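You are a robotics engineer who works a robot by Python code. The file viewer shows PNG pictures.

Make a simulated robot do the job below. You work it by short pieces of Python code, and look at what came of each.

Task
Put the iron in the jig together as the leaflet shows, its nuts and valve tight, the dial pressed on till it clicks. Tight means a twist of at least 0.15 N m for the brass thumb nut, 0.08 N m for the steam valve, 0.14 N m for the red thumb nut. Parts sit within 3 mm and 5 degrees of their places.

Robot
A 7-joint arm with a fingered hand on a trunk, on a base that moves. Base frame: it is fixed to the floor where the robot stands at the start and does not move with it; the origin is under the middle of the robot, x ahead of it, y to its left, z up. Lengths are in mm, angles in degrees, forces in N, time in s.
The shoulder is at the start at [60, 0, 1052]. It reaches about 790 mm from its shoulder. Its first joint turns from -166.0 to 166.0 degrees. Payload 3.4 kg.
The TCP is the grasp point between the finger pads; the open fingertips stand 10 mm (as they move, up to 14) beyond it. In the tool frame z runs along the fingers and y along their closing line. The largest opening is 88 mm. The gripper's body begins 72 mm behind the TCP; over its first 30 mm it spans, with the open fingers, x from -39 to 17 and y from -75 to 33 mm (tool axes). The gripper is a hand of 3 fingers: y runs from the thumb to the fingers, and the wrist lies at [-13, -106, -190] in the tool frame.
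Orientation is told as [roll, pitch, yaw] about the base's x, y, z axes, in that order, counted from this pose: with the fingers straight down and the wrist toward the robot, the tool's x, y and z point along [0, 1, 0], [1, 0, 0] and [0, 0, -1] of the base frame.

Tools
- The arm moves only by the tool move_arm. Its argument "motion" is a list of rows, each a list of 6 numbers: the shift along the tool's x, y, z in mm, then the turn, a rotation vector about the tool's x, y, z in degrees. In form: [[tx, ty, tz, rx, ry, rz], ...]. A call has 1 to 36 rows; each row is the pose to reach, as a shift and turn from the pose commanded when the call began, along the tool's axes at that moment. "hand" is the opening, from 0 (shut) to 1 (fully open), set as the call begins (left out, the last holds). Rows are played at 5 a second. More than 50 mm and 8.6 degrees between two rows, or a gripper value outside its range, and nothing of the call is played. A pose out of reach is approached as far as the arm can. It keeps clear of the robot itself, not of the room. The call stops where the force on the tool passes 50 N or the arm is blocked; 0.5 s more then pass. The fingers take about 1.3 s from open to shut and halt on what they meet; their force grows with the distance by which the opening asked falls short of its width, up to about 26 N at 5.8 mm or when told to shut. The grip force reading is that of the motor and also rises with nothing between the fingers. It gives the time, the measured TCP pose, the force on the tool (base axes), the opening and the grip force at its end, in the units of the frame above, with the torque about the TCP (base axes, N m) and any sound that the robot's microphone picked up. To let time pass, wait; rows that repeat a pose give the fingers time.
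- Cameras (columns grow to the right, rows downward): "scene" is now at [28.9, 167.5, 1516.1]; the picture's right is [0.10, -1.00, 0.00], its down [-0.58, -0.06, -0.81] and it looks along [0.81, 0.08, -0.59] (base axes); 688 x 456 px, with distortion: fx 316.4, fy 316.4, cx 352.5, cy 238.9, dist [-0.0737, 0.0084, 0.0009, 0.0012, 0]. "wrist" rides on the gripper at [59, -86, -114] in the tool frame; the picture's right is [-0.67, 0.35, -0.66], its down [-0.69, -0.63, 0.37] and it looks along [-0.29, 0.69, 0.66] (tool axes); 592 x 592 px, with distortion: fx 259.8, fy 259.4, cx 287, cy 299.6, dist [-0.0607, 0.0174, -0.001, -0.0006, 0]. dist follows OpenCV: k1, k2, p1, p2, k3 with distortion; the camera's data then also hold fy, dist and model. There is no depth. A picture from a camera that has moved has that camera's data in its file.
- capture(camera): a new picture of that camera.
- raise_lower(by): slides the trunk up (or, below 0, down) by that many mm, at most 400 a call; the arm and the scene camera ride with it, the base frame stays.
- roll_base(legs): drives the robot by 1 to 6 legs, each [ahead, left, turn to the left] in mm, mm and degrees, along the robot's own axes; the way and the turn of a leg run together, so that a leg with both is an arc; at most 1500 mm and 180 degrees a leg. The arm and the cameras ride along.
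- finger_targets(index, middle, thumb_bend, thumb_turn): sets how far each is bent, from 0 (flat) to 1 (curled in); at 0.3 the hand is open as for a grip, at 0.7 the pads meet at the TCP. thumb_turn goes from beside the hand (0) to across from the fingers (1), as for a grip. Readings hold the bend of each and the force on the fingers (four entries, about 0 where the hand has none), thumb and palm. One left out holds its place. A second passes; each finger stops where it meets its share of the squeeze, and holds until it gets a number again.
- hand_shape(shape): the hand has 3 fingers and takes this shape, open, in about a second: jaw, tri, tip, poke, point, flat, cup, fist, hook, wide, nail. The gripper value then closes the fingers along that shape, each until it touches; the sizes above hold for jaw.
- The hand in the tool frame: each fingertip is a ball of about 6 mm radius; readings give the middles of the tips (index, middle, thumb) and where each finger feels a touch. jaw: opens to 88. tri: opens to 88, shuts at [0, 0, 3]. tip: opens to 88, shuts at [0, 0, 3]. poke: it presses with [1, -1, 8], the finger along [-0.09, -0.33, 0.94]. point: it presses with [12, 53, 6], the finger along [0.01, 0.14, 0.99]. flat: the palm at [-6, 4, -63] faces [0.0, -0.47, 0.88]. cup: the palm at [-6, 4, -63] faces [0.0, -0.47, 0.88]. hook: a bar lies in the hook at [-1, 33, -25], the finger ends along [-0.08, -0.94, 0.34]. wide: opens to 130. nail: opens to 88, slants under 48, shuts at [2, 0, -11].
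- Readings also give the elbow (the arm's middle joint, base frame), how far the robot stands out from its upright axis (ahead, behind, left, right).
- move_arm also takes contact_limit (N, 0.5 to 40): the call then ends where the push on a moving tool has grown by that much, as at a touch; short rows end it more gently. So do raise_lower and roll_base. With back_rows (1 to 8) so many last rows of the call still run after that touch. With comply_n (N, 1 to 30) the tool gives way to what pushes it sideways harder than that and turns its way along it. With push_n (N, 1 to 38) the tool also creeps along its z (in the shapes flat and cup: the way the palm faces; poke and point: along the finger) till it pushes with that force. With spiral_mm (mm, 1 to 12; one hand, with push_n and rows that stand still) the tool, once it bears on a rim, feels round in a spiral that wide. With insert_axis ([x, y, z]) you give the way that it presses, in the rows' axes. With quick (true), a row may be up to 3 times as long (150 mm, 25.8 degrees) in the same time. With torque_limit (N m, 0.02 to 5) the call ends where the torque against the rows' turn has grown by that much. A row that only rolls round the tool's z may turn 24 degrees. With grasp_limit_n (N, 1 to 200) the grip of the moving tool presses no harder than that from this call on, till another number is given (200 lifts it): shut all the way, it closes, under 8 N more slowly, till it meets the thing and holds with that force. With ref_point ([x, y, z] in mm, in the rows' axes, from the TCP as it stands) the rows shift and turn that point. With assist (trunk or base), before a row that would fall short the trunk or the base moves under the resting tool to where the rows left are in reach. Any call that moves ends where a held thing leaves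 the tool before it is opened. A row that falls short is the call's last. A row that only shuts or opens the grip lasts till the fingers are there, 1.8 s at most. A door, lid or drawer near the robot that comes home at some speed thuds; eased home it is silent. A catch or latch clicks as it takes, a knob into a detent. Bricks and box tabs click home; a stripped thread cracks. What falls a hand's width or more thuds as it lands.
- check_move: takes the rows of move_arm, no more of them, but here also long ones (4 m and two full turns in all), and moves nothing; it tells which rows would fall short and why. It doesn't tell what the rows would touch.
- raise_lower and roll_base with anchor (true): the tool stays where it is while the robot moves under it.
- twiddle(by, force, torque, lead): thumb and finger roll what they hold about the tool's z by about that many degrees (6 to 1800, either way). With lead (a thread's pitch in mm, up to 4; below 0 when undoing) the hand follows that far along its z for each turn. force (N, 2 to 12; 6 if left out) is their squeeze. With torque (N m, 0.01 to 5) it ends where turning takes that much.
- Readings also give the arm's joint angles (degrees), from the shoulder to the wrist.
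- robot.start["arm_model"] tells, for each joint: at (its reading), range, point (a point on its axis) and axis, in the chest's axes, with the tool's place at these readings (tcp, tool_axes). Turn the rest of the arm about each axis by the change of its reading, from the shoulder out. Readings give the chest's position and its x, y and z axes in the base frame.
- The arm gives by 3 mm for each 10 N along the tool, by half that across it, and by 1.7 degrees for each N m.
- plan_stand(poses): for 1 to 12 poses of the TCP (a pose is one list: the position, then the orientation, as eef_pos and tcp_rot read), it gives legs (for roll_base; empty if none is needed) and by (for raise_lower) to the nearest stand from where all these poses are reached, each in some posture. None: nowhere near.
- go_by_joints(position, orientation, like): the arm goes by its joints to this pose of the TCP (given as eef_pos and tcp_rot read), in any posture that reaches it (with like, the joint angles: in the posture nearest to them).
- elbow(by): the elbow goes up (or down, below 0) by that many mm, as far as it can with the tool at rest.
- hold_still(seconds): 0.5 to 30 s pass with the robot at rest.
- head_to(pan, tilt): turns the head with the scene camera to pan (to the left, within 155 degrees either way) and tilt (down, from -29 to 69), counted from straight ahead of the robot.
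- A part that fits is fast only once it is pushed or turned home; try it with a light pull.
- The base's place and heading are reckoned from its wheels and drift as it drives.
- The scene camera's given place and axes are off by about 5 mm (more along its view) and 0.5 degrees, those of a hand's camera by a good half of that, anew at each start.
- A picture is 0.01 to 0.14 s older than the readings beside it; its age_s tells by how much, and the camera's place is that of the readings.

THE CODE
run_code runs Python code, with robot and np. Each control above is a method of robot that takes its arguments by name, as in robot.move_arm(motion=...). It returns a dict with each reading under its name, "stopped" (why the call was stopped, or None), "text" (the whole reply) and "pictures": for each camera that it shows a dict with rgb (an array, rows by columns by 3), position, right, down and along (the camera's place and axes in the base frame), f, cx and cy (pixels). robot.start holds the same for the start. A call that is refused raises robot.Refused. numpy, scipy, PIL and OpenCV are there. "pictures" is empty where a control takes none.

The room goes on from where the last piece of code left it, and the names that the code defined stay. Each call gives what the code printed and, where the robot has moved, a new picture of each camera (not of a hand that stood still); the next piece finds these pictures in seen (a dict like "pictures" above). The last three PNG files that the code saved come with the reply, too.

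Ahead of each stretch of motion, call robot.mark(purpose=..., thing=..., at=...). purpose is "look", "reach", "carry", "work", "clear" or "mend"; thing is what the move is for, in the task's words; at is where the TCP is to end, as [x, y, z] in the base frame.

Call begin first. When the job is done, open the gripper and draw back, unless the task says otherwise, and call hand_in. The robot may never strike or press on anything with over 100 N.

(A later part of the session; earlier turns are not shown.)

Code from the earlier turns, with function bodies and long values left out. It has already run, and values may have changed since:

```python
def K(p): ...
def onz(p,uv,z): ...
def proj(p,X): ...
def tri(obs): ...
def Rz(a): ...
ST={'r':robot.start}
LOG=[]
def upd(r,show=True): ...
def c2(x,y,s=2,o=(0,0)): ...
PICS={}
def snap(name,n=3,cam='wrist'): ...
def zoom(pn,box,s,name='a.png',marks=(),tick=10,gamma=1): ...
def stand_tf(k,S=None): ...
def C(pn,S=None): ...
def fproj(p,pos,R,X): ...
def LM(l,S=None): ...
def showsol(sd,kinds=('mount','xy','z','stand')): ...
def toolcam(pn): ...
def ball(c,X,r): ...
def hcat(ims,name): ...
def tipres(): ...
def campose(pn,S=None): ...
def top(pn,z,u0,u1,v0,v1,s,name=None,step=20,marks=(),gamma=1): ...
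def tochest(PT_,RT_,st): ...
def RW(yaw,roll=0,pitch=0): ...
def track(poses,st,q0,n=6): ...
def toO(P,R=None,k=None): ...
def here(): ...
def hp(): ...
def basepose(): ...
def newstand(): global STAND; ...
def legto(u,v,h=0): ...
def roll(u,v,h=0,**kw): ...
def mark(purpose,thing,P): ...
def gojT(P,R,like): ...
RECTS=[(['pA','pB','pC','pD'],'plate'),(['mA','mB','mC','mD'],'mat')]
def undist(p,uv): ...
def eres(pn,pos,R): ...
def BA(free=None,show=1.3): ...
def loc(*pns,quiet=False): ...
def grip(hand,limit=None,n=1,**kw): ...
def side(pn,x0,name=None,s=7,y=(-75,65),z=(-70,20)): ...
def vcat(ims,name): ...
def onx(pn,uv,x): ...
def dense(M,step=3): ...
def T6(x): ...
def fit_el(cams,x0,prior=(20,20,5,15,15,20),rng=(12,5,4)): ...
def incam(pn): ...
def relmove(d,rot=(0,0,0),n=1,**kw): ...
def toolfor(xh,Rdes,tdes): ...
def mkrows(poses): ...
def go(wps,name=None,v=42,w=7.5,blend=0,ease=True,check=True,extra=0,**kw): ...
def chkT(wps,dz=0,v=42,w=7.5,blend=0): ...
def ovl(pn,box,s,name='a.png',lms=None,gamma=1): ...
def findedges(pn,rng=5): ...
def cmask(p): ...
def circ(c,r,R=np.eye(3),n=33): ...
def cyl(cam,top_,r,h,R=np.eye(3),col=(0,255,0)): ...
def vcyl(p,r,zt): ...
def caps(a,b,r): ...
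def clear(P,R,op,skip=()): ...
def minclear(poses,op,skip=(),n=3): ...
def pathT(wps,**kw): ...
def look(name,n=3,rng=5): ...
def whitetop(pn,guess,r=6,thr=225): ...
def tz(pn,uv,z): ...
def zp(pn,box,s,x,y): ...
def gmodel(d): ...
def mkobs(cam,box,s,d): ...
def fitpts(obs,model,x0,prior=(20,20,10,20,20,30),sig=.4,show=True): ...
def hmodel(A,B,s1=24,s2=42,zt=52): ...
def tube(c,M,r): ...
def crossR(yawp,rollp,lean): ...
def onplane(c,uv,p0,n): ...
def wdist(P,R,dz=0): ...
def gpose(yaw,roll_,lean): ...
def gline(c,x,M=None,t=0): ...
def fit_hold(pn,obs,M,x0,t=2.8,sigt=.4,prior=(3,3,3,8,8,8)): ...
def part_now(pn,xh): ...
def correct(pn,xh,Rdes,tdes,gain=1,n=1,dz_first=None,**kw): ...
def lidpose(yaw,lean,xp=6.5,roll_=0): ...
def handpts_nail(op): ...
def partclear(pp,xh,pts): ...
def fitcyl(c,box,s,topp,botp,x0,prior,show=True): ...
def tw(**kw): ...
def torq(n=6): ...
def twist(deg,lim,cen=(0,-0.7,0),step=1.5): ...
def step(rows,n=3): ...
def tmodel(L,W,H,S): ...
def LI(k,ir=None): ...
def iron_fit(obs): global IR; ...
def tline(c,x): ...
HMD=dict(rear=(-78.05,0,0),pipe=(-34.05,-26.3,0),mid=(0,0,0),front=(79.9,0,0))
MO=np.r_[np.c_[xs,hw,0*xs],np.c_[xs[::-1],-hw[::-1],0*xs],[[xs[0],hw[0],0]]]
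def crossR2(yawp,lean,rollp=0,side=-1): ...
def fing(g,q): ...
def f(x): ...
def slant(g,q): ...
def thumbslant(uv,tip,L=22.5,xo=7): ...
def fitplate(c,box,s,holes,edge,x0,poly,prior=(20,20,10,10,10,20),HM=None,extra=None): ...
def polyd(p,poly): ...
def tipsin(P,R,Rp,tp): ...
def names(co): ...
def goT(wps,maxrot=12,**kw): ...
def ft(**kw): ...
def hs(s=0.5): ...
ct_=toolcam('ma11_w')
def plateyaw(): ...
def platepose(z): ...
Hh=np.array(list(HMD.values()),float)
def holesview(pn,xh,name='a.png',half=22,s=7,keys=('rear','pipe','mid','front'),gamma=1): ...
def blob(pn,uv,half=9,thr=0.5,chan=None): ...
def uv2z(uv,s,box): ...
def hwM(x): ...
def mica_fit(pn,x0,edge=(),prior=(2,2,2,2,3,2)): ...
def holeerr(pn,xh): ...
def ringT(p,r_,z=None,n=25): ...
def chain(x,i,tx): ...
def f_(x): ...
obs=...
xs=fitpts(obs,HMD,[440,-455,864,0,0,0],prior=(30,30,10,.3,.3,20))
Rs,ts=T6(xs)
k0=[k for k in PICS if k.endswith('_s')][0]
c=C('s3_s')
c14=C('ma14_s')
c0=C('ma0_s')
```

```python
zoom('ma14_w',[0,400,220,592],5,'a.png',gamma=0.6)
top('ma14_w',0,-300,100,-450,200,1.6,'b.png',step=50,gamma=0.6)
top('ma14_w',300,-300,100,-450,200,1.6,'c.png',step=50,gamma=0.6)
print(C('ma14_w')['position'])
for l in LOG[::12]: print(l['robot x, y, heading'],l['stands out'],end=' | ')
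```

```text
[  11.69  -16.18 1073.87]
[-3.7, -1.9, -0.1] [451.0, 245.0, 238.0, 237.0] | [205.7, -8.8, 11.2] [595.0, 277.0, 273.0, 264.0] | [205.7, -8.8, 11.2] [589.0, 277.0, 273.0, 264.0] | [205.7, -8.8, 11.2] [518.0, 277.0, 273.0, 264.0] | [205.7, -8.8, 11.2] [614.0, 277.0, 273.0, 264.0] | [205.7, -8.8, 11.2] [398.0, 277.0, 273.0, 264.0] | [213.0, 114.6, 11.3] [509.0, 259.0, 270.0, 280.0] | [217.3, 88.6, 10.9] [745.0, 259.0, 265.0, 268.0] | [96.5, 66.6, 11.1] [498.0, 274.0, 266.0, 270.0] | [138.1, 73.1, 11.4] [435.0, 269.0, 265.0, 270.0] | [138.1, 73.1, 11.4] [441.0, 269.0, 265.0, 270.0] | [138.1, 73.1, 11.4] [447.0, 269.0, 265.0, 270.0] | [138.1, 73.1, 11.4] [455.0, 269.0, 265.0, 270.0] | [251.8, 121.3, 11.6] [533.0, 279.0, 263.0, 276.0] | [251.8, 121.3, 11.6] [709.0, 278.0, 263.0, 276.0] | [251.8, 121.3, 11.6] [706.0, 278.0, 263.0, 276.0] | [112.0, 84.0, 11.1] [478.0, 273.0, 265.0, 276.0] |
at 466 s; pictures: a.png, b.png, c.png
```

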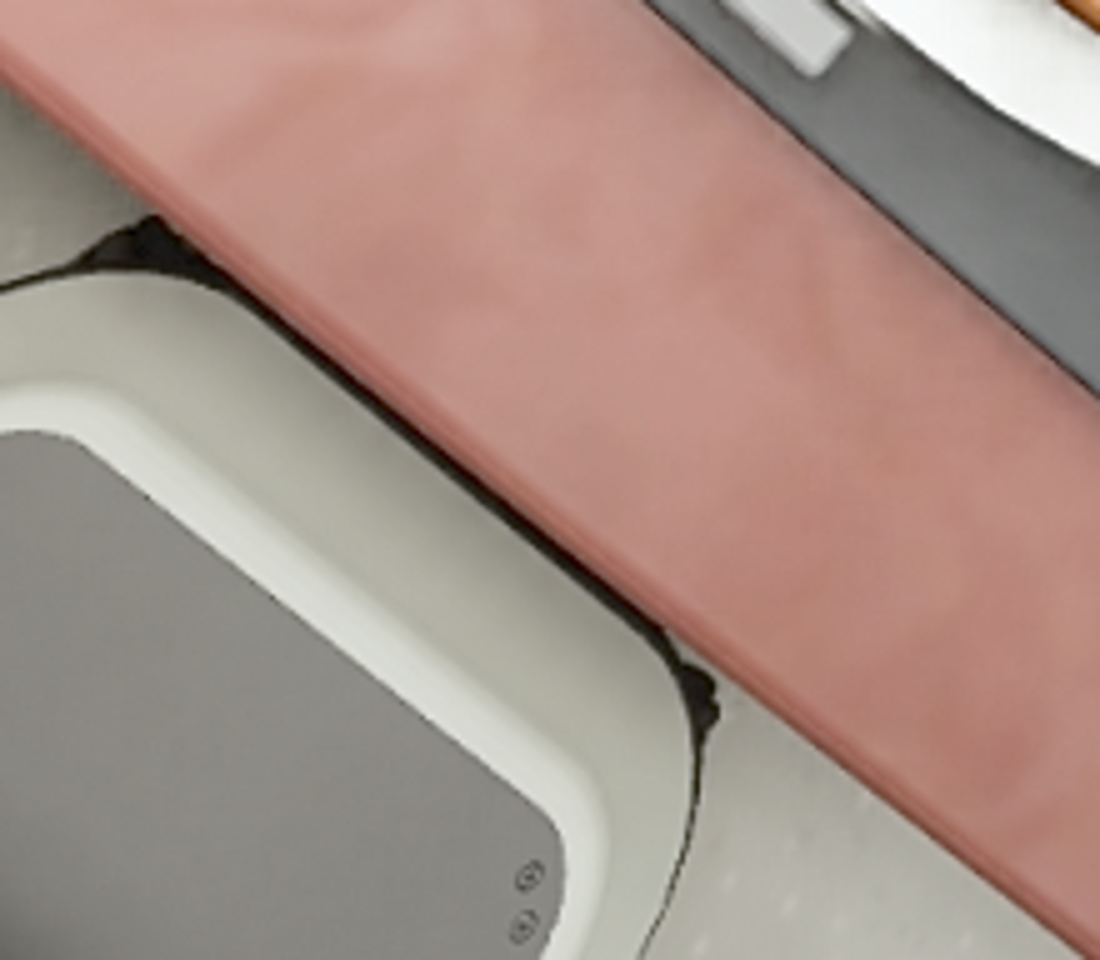

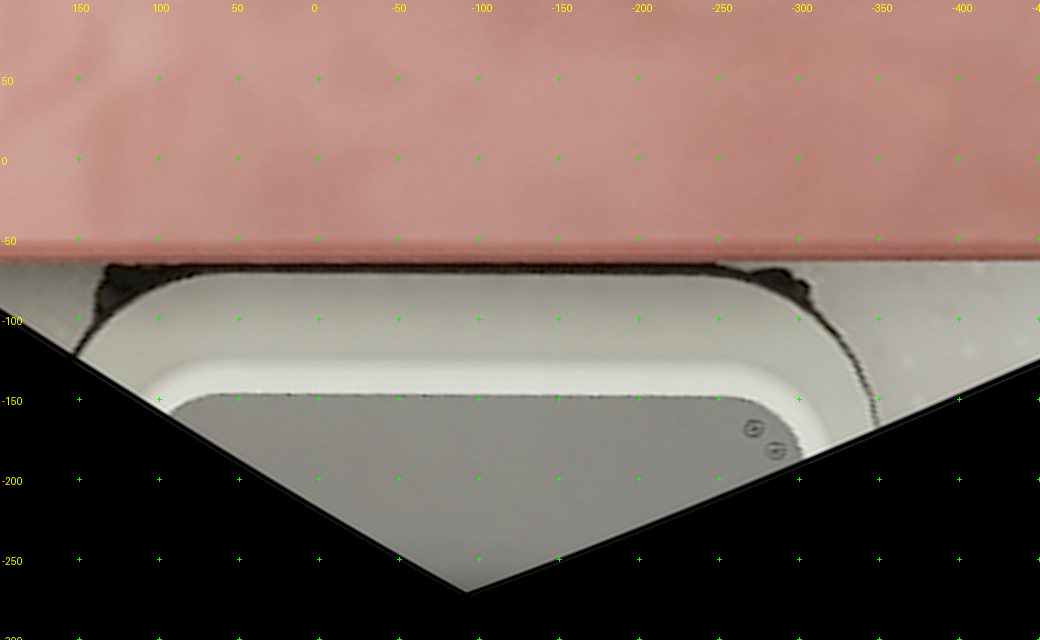

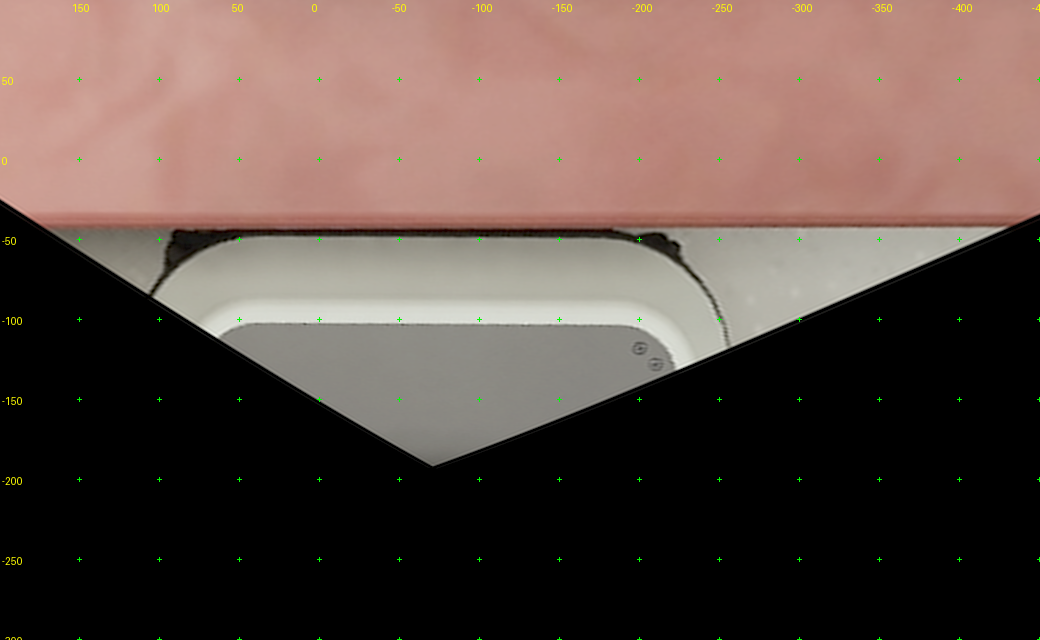

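```python
for sg_ in(1,-1): print(sg_,RW(90,24*sg_,0)@[-13,-106,-190])
r=upd(robot.raise_lower(by=115));hp()
snap('sh0',3);snap('sh0',3,'scene');loc('sh0_w','sh0_s')
c=C('sh0_w');Rd,td=platepose(876.3)
zoom('sh0_w',[80,230,380,530],4,'a.png',[(proj(c,MO@Rd.T+td),(255,0,0),'l'),(proj(c,np.array([LI('rs:stud'),LI('fs:stud'),LI('pipe:pipe'),np.r_[td[:2],902.3]])),(0,255,0))])
```

```text
1 [  89.16 -106.    168.29]
-1 [ -65.4  -106.    178.86]
t 468.1 pos [495.2, 201.8, 992.4] rot [8.2, 2.0, 18.9] F [0.7, 0.0, 0.2] T [0.0, 0.0, 0.0] open 102.5 gf 0.0 stop None
  T: [102.  -42.6 992.4] yaw 7.4 roll 8.2 pitch 2.0 q [-7, -18, -9, 135, 19, 31, -21] chest z 1034.8
loc [('sh0_w', ['pAB', 'pBC', 'pCD', 'pDA', 'mAB', 'mCD', 'mDA'], array([ 0.08, -0.2 ,  0.08, -0.05, -0.04, -0.01])), ('sh0_s', ['pAB', 'pBC', 'pCD', 'pDA', 'mAB', 'mCD', 'mDA'], array([-0.02, -0.02, -0.01, -0.01,  0.01, -0.01]))] [(('stand', 8), array([-1.33,  1.89, -0.51]), array([0.21, 0.35, 0.04]))]
at 468 s; pictures: scene, wrist, a.png
```

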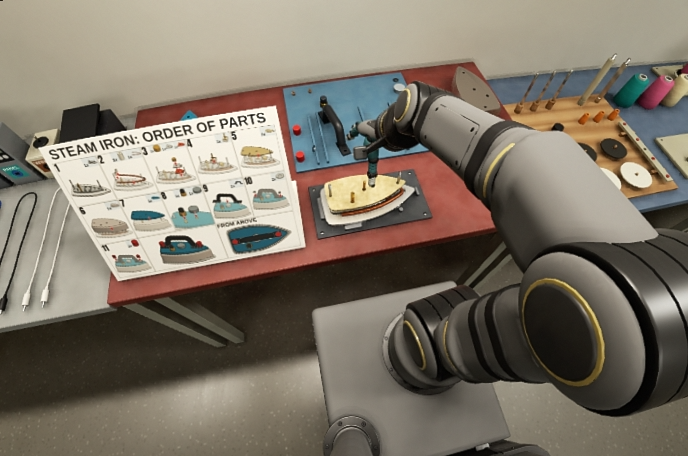

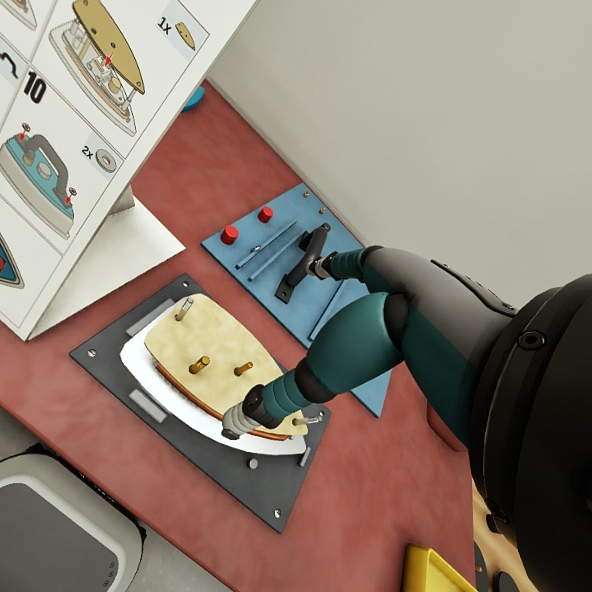

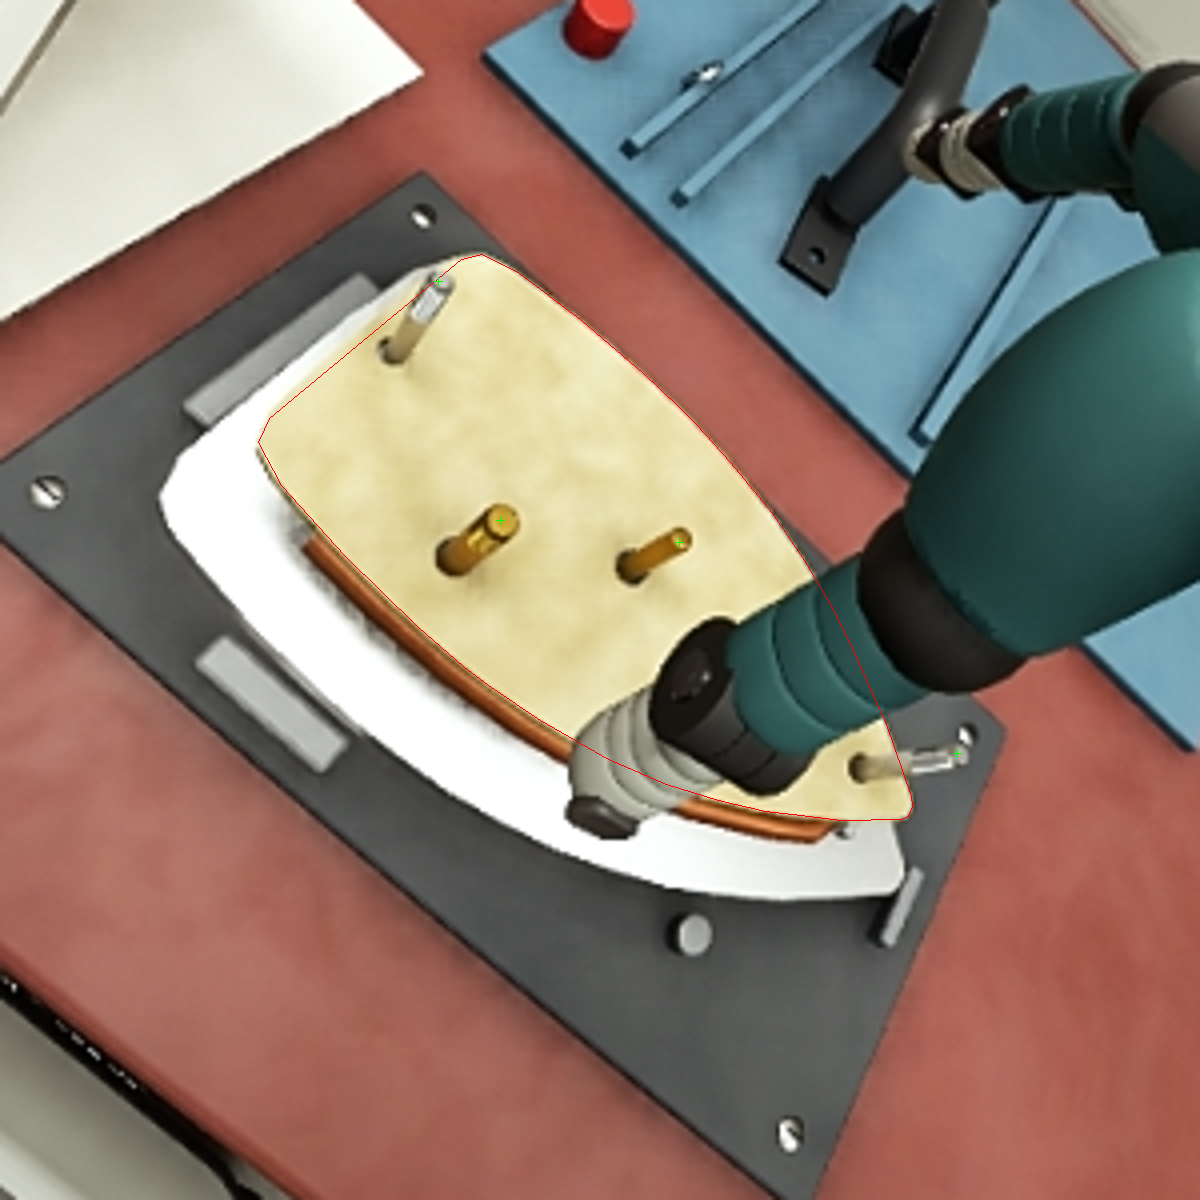

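```python
iron_fit(mkobs(c,[80,230],4,{'rs:stud':(437,283),'fs:stud':(961,753),'pipe:pipe':(501,521)}))
Gs=ts+Rs@[-6,0,-12.1];Rg=RW(90.2,-24,0);print(Gs)
mark('reach','chrome shell',Gs)
r=upd(robot.hand_shape(shape='wide'));print(r['fingertips'])
r=roll(-252,-480,0)
snap('sh1',3);snap('sh1',3,'scene');loc('sh1_w','sh1_s');hp();print(basepose(),wdist(Gs,Rg),ST['r']['fingertips'])
```

```text
iron [1.75 1.81 1.45] res px [ 0.2 -0.  -0.5 -0.1  0.   0.2]
[ 414.03 -451.88  854.02]
t 469.1 pos [495.2, 201.7, 992.7] rot [8.1, 1.8, 18.8] F [-0.6, -0.1, 0.6] T [-0.01, -0.01, -0.03] open 128.4 gf 0.0 stop None
[[5.0, 72.3, -11.7], [-9.9, 70.0, -10.3], [0.3, -70.3, -12.2]]
t 471.6 pos [619.0, -191.1, 992.9] rot [8.1, 1.8, 19.1] F [0.4, 0.6, -0.3] T [0.0, -0.02, 0.02] open 129.8 gf 0.1 stop None
  base [-250.  -491.4   -0.1]
  T: [ 145.4 -451.8  992.9] yaw 7.7 roll 8.1 pitch 1.8 q [-7, -18, -9, 135, 19, 31, -21] chest z 1035.0
loc [('sh1_w', ['pBC', 'pCD', 'mAB', 'mCD', 'mDA'], array([ 0.02, -0.02, -0.14, -0.06,  0.03, -0.01])), ('sh1_s', ['pAB', 'pBC', 'pCD', 'pDA', 'mAB', 'mCD', 'mDA'], array([-0.04,  0.05,  0.08,  0.03, -0.01,  0.03]))] [(('stand', 9), array([-5.66,  6.88, -0.7 ]), array([0.89, 1.16, 0.12]))]
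  T: [ 144.8 -447.7  992.9] yaw 7.5 roll 8.1 pitch 1.8 q [-7, -18, -9, 135, 19, 31, -21] chest z 1035.0
(np.float64(-250.6828793160394), np.float64(-485.97772529363465), np.float64(-0.3042262821125554)) 544.4402959461186 [[6.2, 69.8, -13.4], [-9.9, 70.0, -10.3], [0.7, -70.9, -12.9]]
at 472 s; pictures: scene, wrist
```

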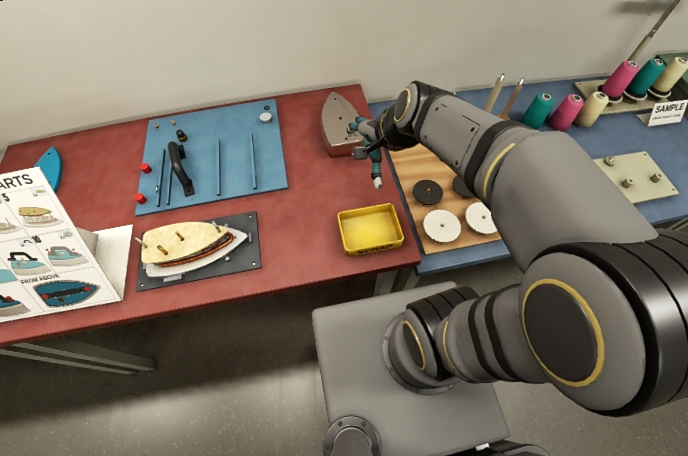

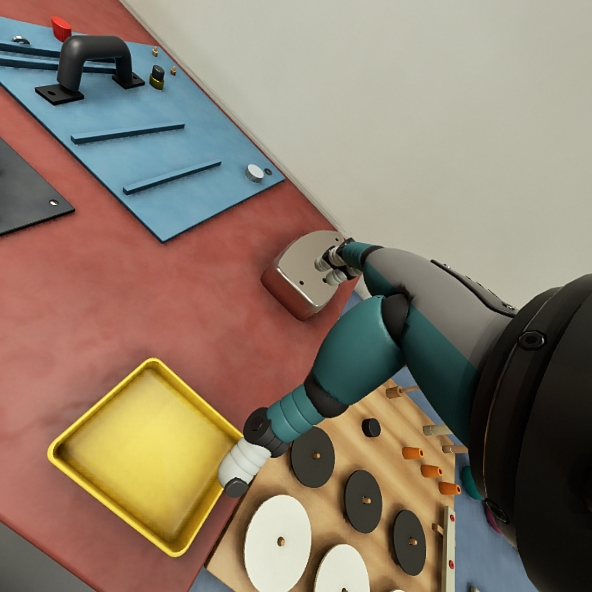

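```python
def shelloutl(dw,z):
    o=MO[:-1].copy();n_=np.roll(o,-1,0)-np.roll(o,1,0);n_=np.c_[-n_[:,1],n_[:,0],0*n_[:,0]];n_/=np.linalg.norm(n_,axis=1)[:,None]
    if (n_[4]@[0,1,0])<0: n_=-n_
    o=o+dw*n_;o[:,2]=z;return np.vstack([o,o[:1]])
c=C('sh1_w');cs=C('sh1_s')
mk=lambda c:[(proj(c,shelloutl(6,0)@Rs.T+ts),(255,0,0),'l'),(proj(c,shelloutl(12,-43.8)@Rs.T+ts),(0,255,0),'l'),(proj(c,Hh@Rs.T+ts),(0,255,255))]
zoom('sh1_w',[250,215,380,335],9,'a.png',mk(c),gamma=0.7);zoom('sh1_s',[305,80,385,170],11,'b.png',mk(cs),gamma=0.7)
Ph=Gs+[-8,0,50]
wp=[(np.array([300,-455,960.]),RW(55,-10,0)),(Ph,Rg)]
print(chkT(wp+[(Gs,Rg)],blend=30))
st_=(*basepose(),1035-1050.6)
print(track([((145,-448,993),(7.5,8,2)),((300,-455,960),(55,-10,0)),(Ph,(90.2,-24,0)),(Gs,(90.2,-24,0))],st_,ST['r']['joint angles']))
```

```text
every row is in reach
[([-7, -19, -8, 136, 18, 31, -20], np.float64(0.0)), ([-2, 21, -9, 97, 47, 44, -94], np.float64(0.0)), ([7, 55, -1, 56, 47, 62, -126], np.float64(0.0)), ([7, 62, 0, 52, 48, 59, -129], np.float64(0.0))]
at 472 s; pictures: scene, wrist, a.png, b.png
```

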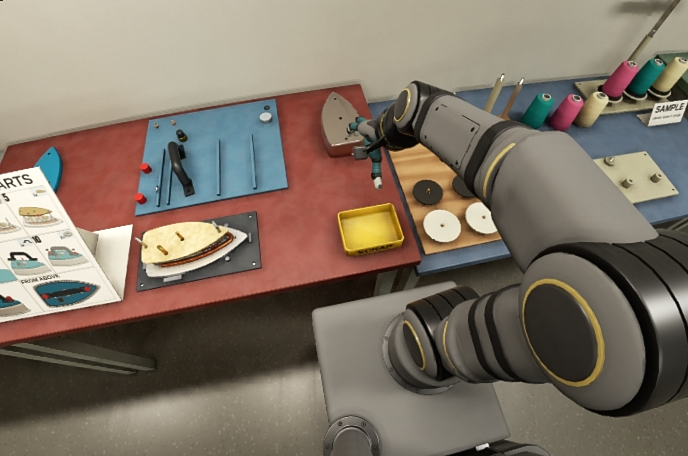

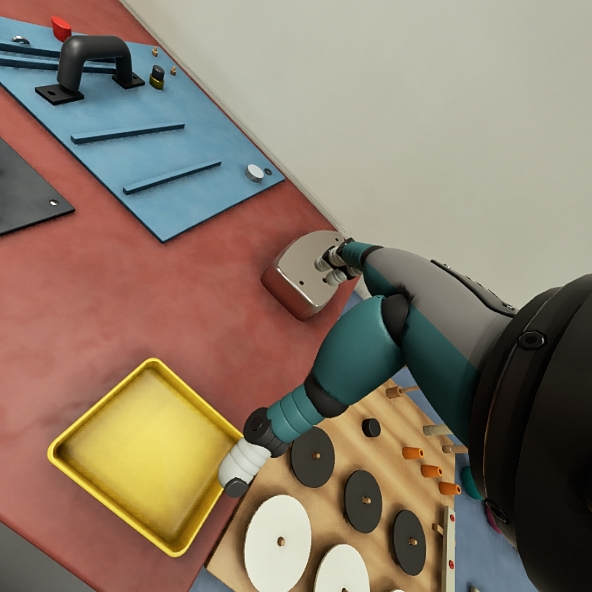

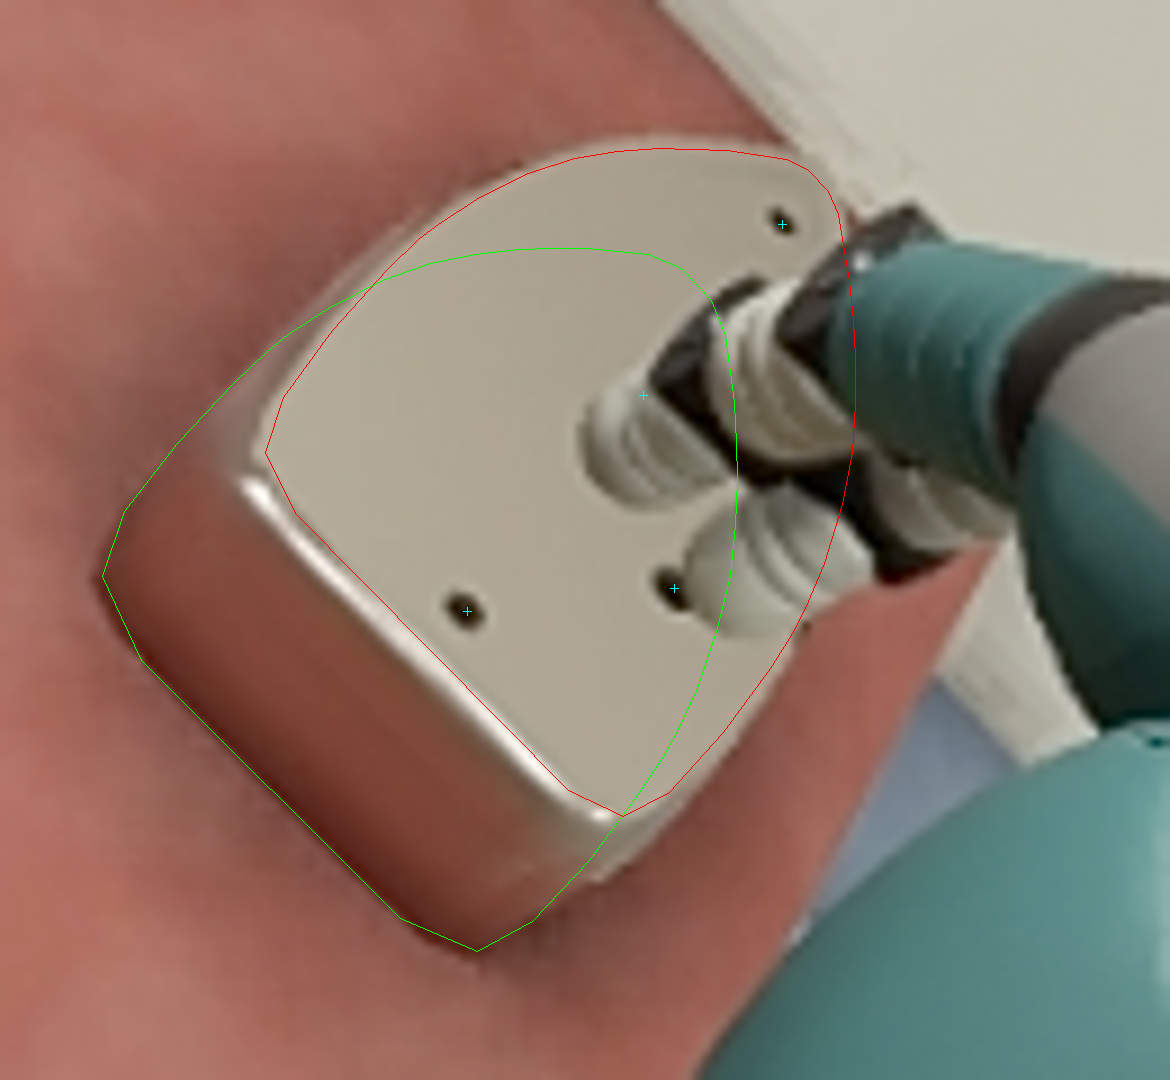

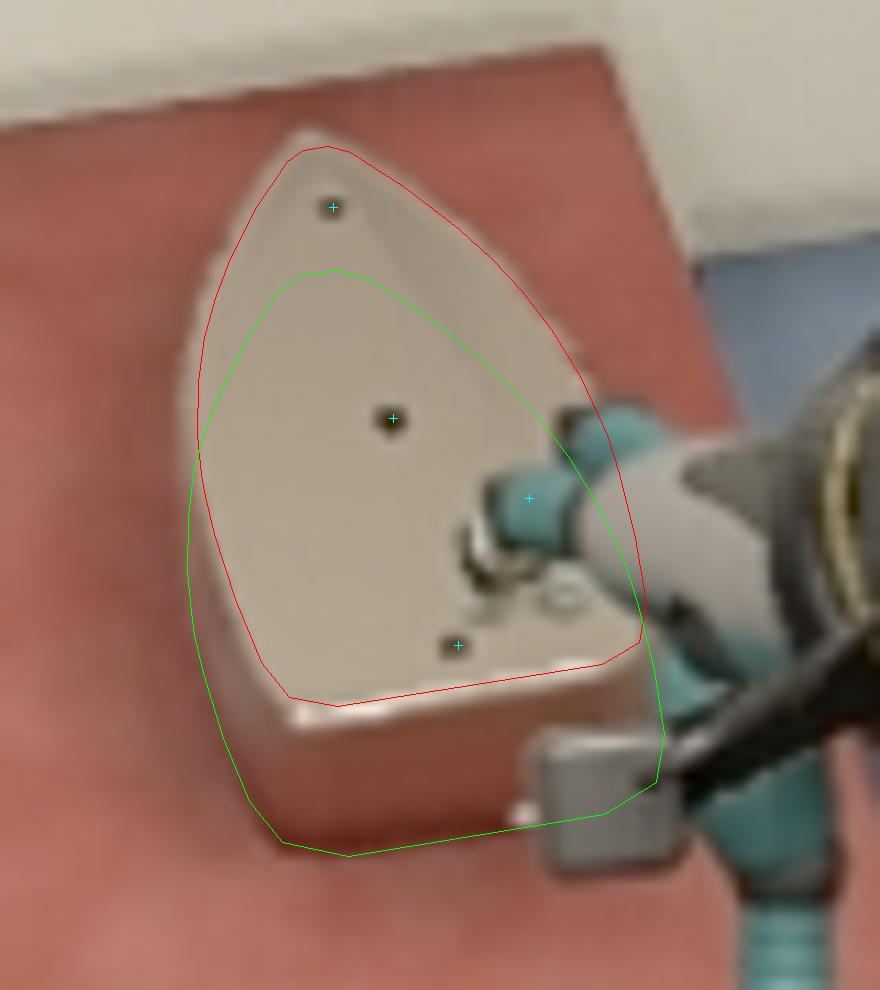

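```python
r=goT(wp,maxrot=100,blend=30,hand=0.93,grasp_limit_n=200,extra=1);print(r['fingertips'])
Pt,Rt=look('sh2');c=C('sh2_w')
zoom('sh2_w',[100,170,480,560],3,'a.png',mk(c),gamma=0.8)
```

```text
t 474.8 pos [876.4, -142.6, 902.4] rot [-23.7, -0.1, 102.0] F [0.5, 0.2, 0.0] T [-0.02, 0.02, -0.03] open 121.7 gf 0.0 stop None
    {"joints allow a turn about the tool's z of": [90.0, -20.0]}
  T: [ 406.7 -452.   902.4] yaw 90.4 roll -23.7 pitch -0.1 q [4, 56, -7, 53, 53, 65, -127] chest z 1034.0
[[5.0, 64.5, -9.1], [-9.5, 66.5, -7.7], [0.5, -67.9, -9.0]]
  cam says [ 407.2  -451.57  902.3 ] [-23.68  -0.05  90.34] ['pBC', 'mAB', 'mCD', 'mDA']
at 475 s; pictures: scene, wrist, a.png
```

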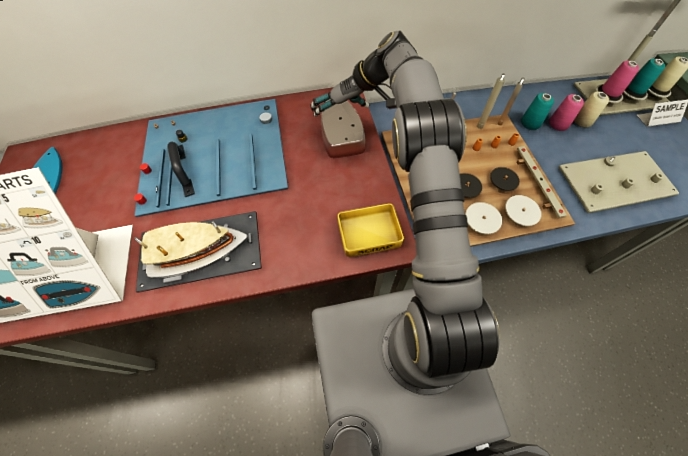

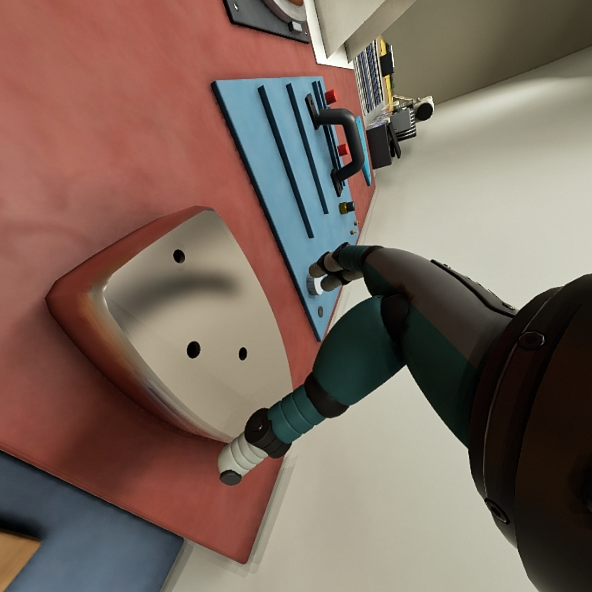

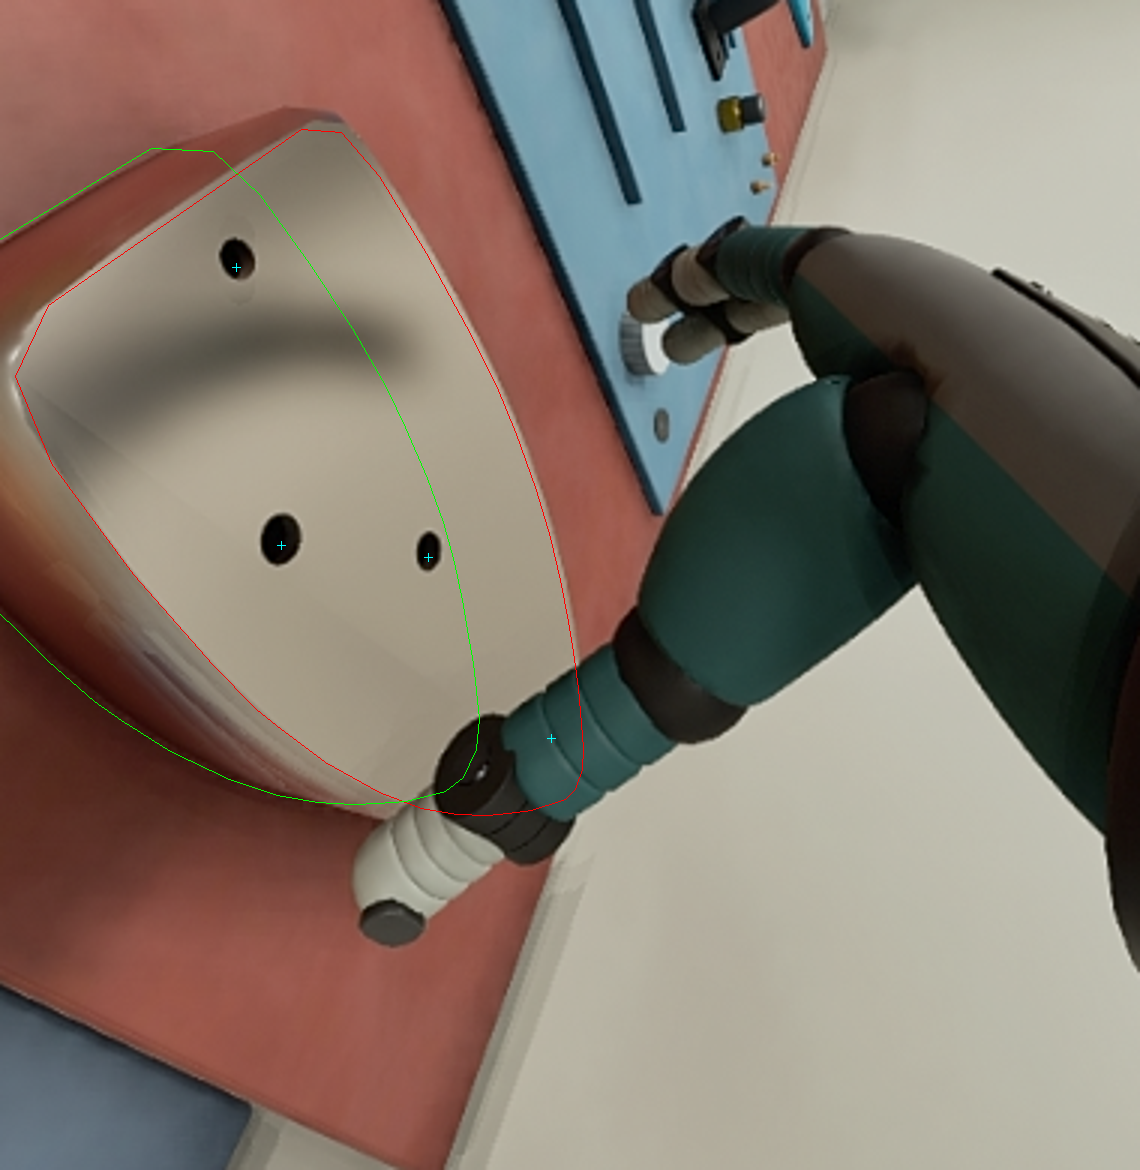

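```python
box=[100,170,480,560]
xs2=fitpts(mkobs(c,box,3,{'rear':(237,259),'pipe':(281,538),'mid':(429,551)}),HMD,xs,prior=(5,5,.7,.2,.2,2))
Rs2,ts2=T6(xs2)
tp0=np.array([[4.7,58,-2],[-9.2,58.5,-1.5],[-0.5,-58.5,-3]])
Rg=Rz(xs2[5]-0.2)@RW(90.2,-24,0)
cen=(tp0[2]+tp0[:2].mean(0))/2
Gs=ts2+Rs2@[-6+2.4,0,-11.5]-Rg@cen
print(Gs,[(Rs2.T@(Gs+Rg@t-ts2)).round(1) for t in tp0])
d=Gs-Pt;Pn,Rn=here();Rn=Rg@Rt.T@Rn
r=goT([(Pn+d+[-3,0,22],Rn),(Pn+d,Rn)],v=14,contact_limit=3,extra=1)
Pt,Rt=look('sh3');c=C('sh3_w');print(tipsin(Pt,Rt,Rs2,ts2),r.get('touch'))
mk=lambda c:[(proj(c,shelloutl(6,0)@Rs2.T+ts2),(255,0,0),'l'),(proj(c,Hh@Rs2.T+ts2),(0,255,255))]
zoom('sh3_w',[60,100,460,560],2,'a.png',mk(c),gamma=0.8)
```

```text
fit [ 418.83 -451.02  866.42    0.03    0.06    0.19] rms 0.08 px sd [0.3  0.36 0.46 0.2  0.19 0.29]
[ 414.92 -450.9   852.2 ] [array([ -9. ,  58.1, -14.4]), array([ 3.9, 58.6, -9.1]), array([ -4.7, -58.4, -11.3])]
t 477.4 pos [883.8, -139.8, 851.6] rot [-24.2, 0.1, 101.9] F [0.5, -0.6, 1.2] T [-0.05, 0.01, -0.02] open 121.7 gf 0.0 stop None
    {'touch': [None, None, [1.9, -52.5, -16.6]], "joints allow a turn about the tool's z of": [80.0, -10.0]}
  T: [ 414.5 -450.8  851.6] yaw 90.3 roll -24.2 pitch 0.1 q [5, 63, -6, 50, 54, 61, -130] chest z 1034.0
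  cam says [ 415.12 -451.    852.38] [-24.18   0.13  90.28] ['pBC', 'mAB', 'mCD', 'mDA']
[[-12.1  64.5  -8. ]
 [  1.7  66.6  -3.3]
 [ -7.7 -67.9  -5.9]] [None, None, [1.9, -52.5, -16.6]]
at 477 s; pictures: scene, wrist, a.png
```

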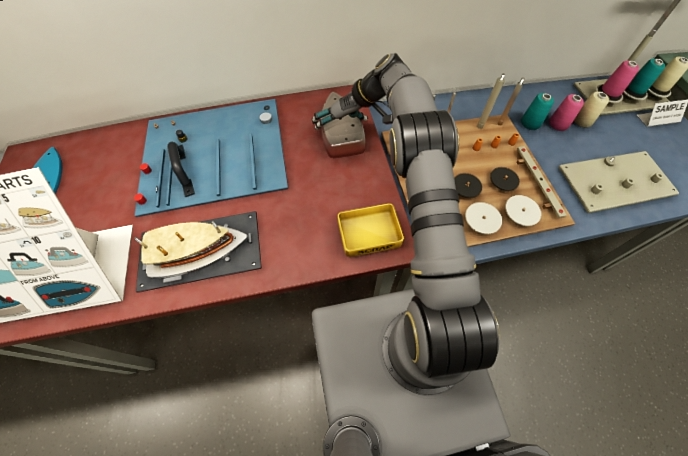

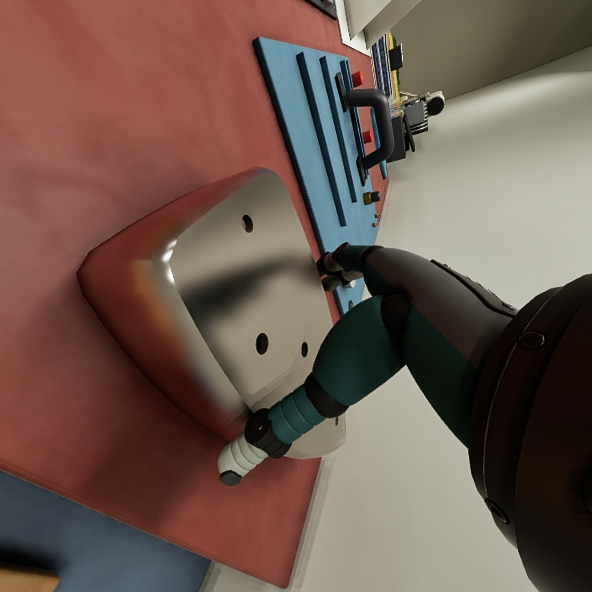

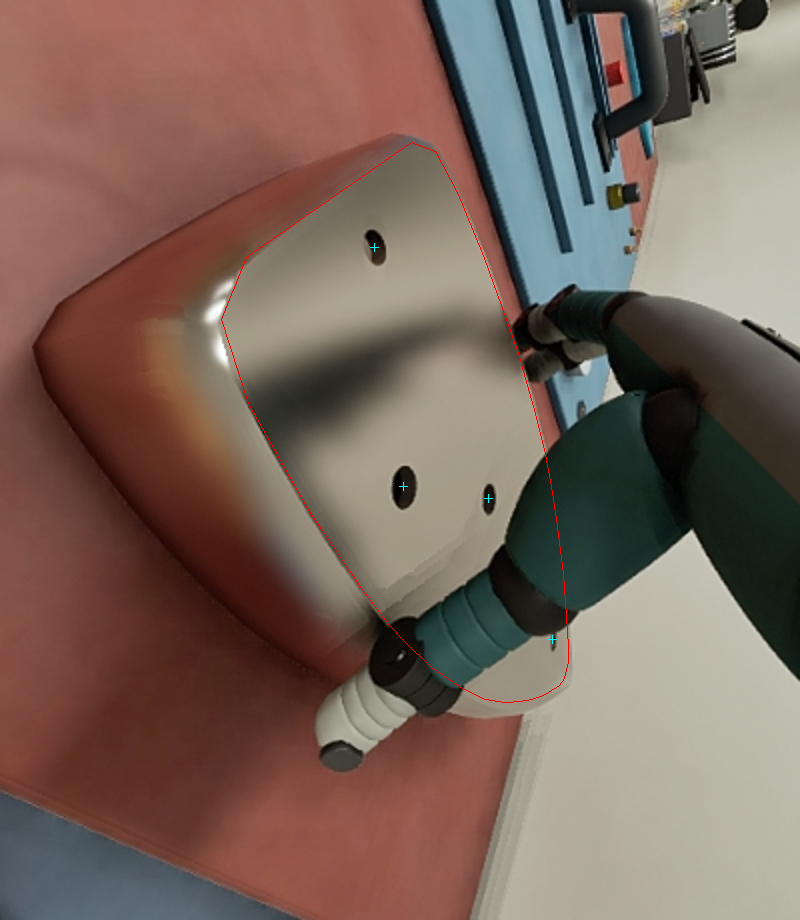

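```python
zoom('sh3_w',[205,380,325,500],8,'a.png',[(proj(ct_,np.array([PICS['sh3_w']['tips'][2],[1.9,-52.5,-16.6]],float)),(255,0,0))]+[(proj(ct_,np.array([[0.5+7.4,-67.9+18.3*np.sin(np.radians(a_)),-9-18.3*np.cos(np.radians(a_))] for a_ in range(0,61,10)])),(0,255,0))],gamma=0.5)
zoom('ma0_w',[205,380,325,500],8,'b.png',[(proj(ct_,np.array([PICS['ma0_w']['tips'][2]],float)),(255,0,0))]+[(proj(ct_,np.array([[-0.5+7.4,-57.7+18.3*np.sin(np.radians(a_)),-3-18.3*np.cos(np.radians(a_))] for a_ in range(0,61,10)])),(0,255,0))],gamma=0.5)
print(ST['r']['finger forces'], Rs2.T@(Pt+Rt@[1.9,-52.5,-16.6]-ts2))
```

```text
[0.0, 0.0, 0.0, 0.0, 0.4, 0.0] [-12.16 -52.45   0.46]
at 477 s; pictures: a.png, b.png
```

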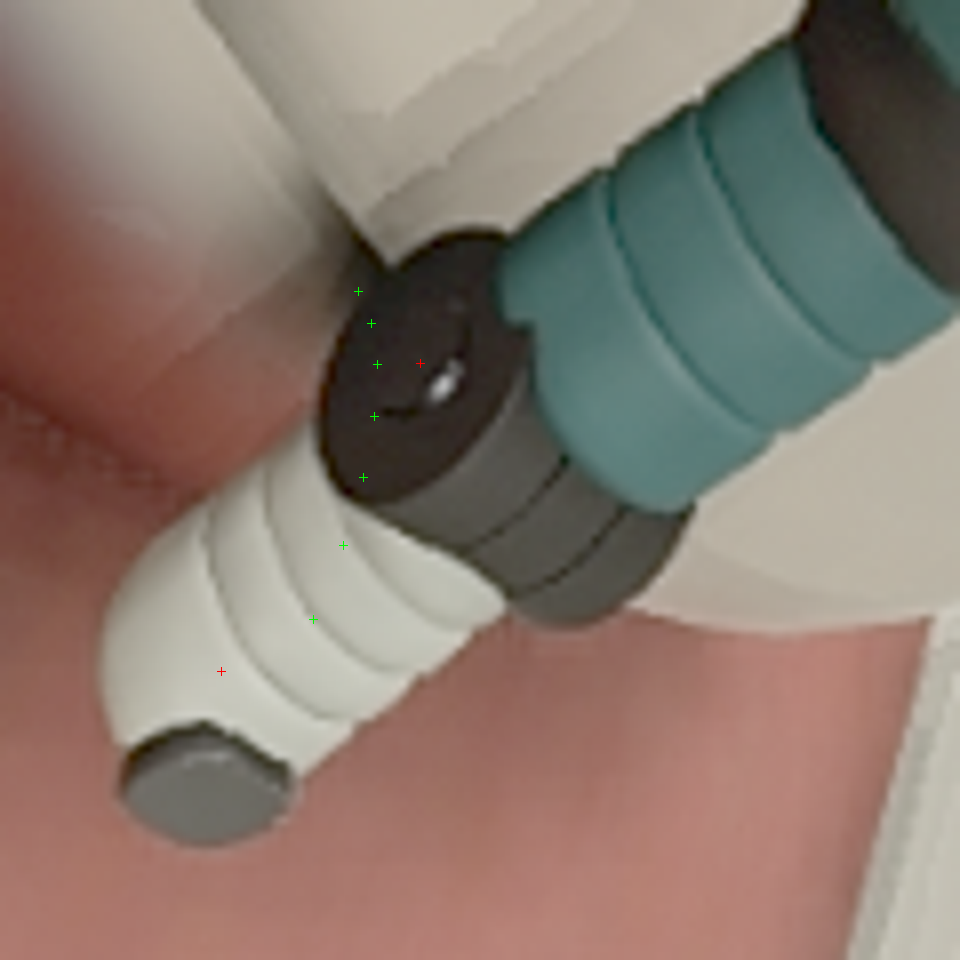

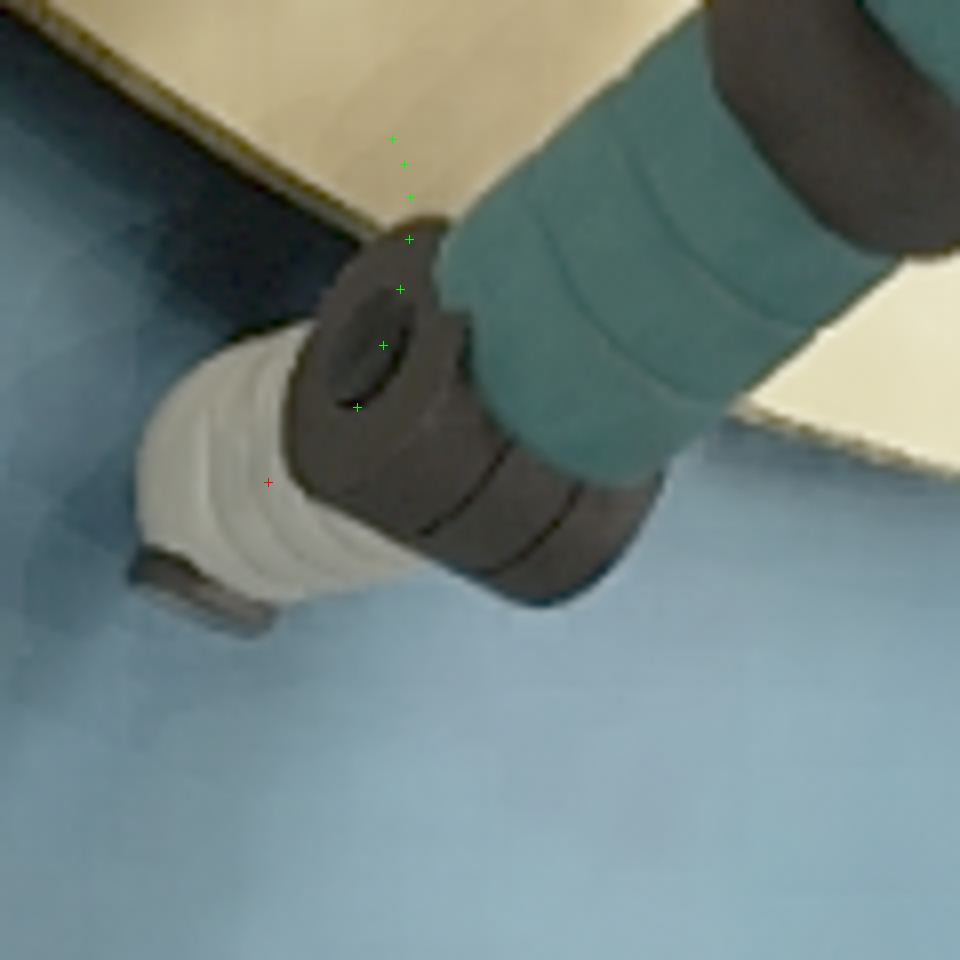

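```python
r=relmove([-1.5,0.3,7.5],n=3,extra=1,hand=0.85);print(r['fingertips'],r.get('touch'))
Pt,Rt=look('sh4');print(tipsin(Pt,Rt,Rs2,ts2))
r=grip(0,12,n=3)
Pt,Rt=look('sh5');print(tipsin(Pt,Rt,Rs2,ts2),[None if t is None else (Rs2.T@(Pt+Rt@t-ts2)).round(1) for t in r['touch']])
c=C('sh5_w');zoom('sh5_w',[150,180,420,500],3,'a.png',mk(c),gamma=0.6)
```

```text
t 478.8 pos [883.9, -141.4, 860.2] rot [-24.2, 0.1, 102.0] F [-0.3, 0.2, 0.0] T [-0.01, -0.03, 0.01] open 111.5 gf 0.1 stop None
    {"joints allow a turn about the tool's z of": [80.0, -10.0]}
  T: [ 414.3 -452.3  860.2] yaw 90.4 roll -24.2 pitch 0.1 q [5, 62, -6, 51, 53, 61, -130] chest z 1034.0
[[5.4, 61.7, -5.3], [-8.4, 61.2, -2.7], [0.3, -60.3, -4.6]] None
  cam says [ 414.05 -450.9   861.01] [-24.18   0.09  90.32] ['pBC', 'mAB', 'mCD', 'mDA']
[[-12.   61.8  -2.9]
 [  1.6  61.4   0.4]
 [ -6.8 -60.2  -1.2]]
t 480.3 pos [882.4, -140.2, 862.5] rot [-24.3, 0.2, 101.9] F [-1.6, 1.5, 3.8] T [-0.1, -0.06, -0.03] open 101.7 gf 12.2 stop None
    {'mean force': [-0.47, 1.25, 1.87], 'touch': [[5.4, 53.0, -2.1], [-7.3, 49.8, 2.6], [-1.6, -53.9, -0.1]], "joints allow a turn about the tool's z of": [80.0, -10.0]}
  tips [[5.4, 56.4, -2.3], [-9.6, 53.5, 0.5], [-2.3, -56.7, -1.6]] ff [6.7, 3.3, 0.0, 0.0, 9.1, 0.1]
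  cam says [ 413.77 -450.53  863.15] [-24.27   0.23  90.27] ['pBC', 'mAB', 'mCD', 'mDA']
[[-11.   56.9  -3.7]
 [  3.8  54.   -0. ]
 [ -3.5 -56.2  -0.6]] [array([-10.9,  53.5,  -3.8]), array([ 2.6, 50.3, -2.9]), array([ -3.6, -53.4,  -2.3])]
at 480 s; pictures: scene, wrist, a.png
```

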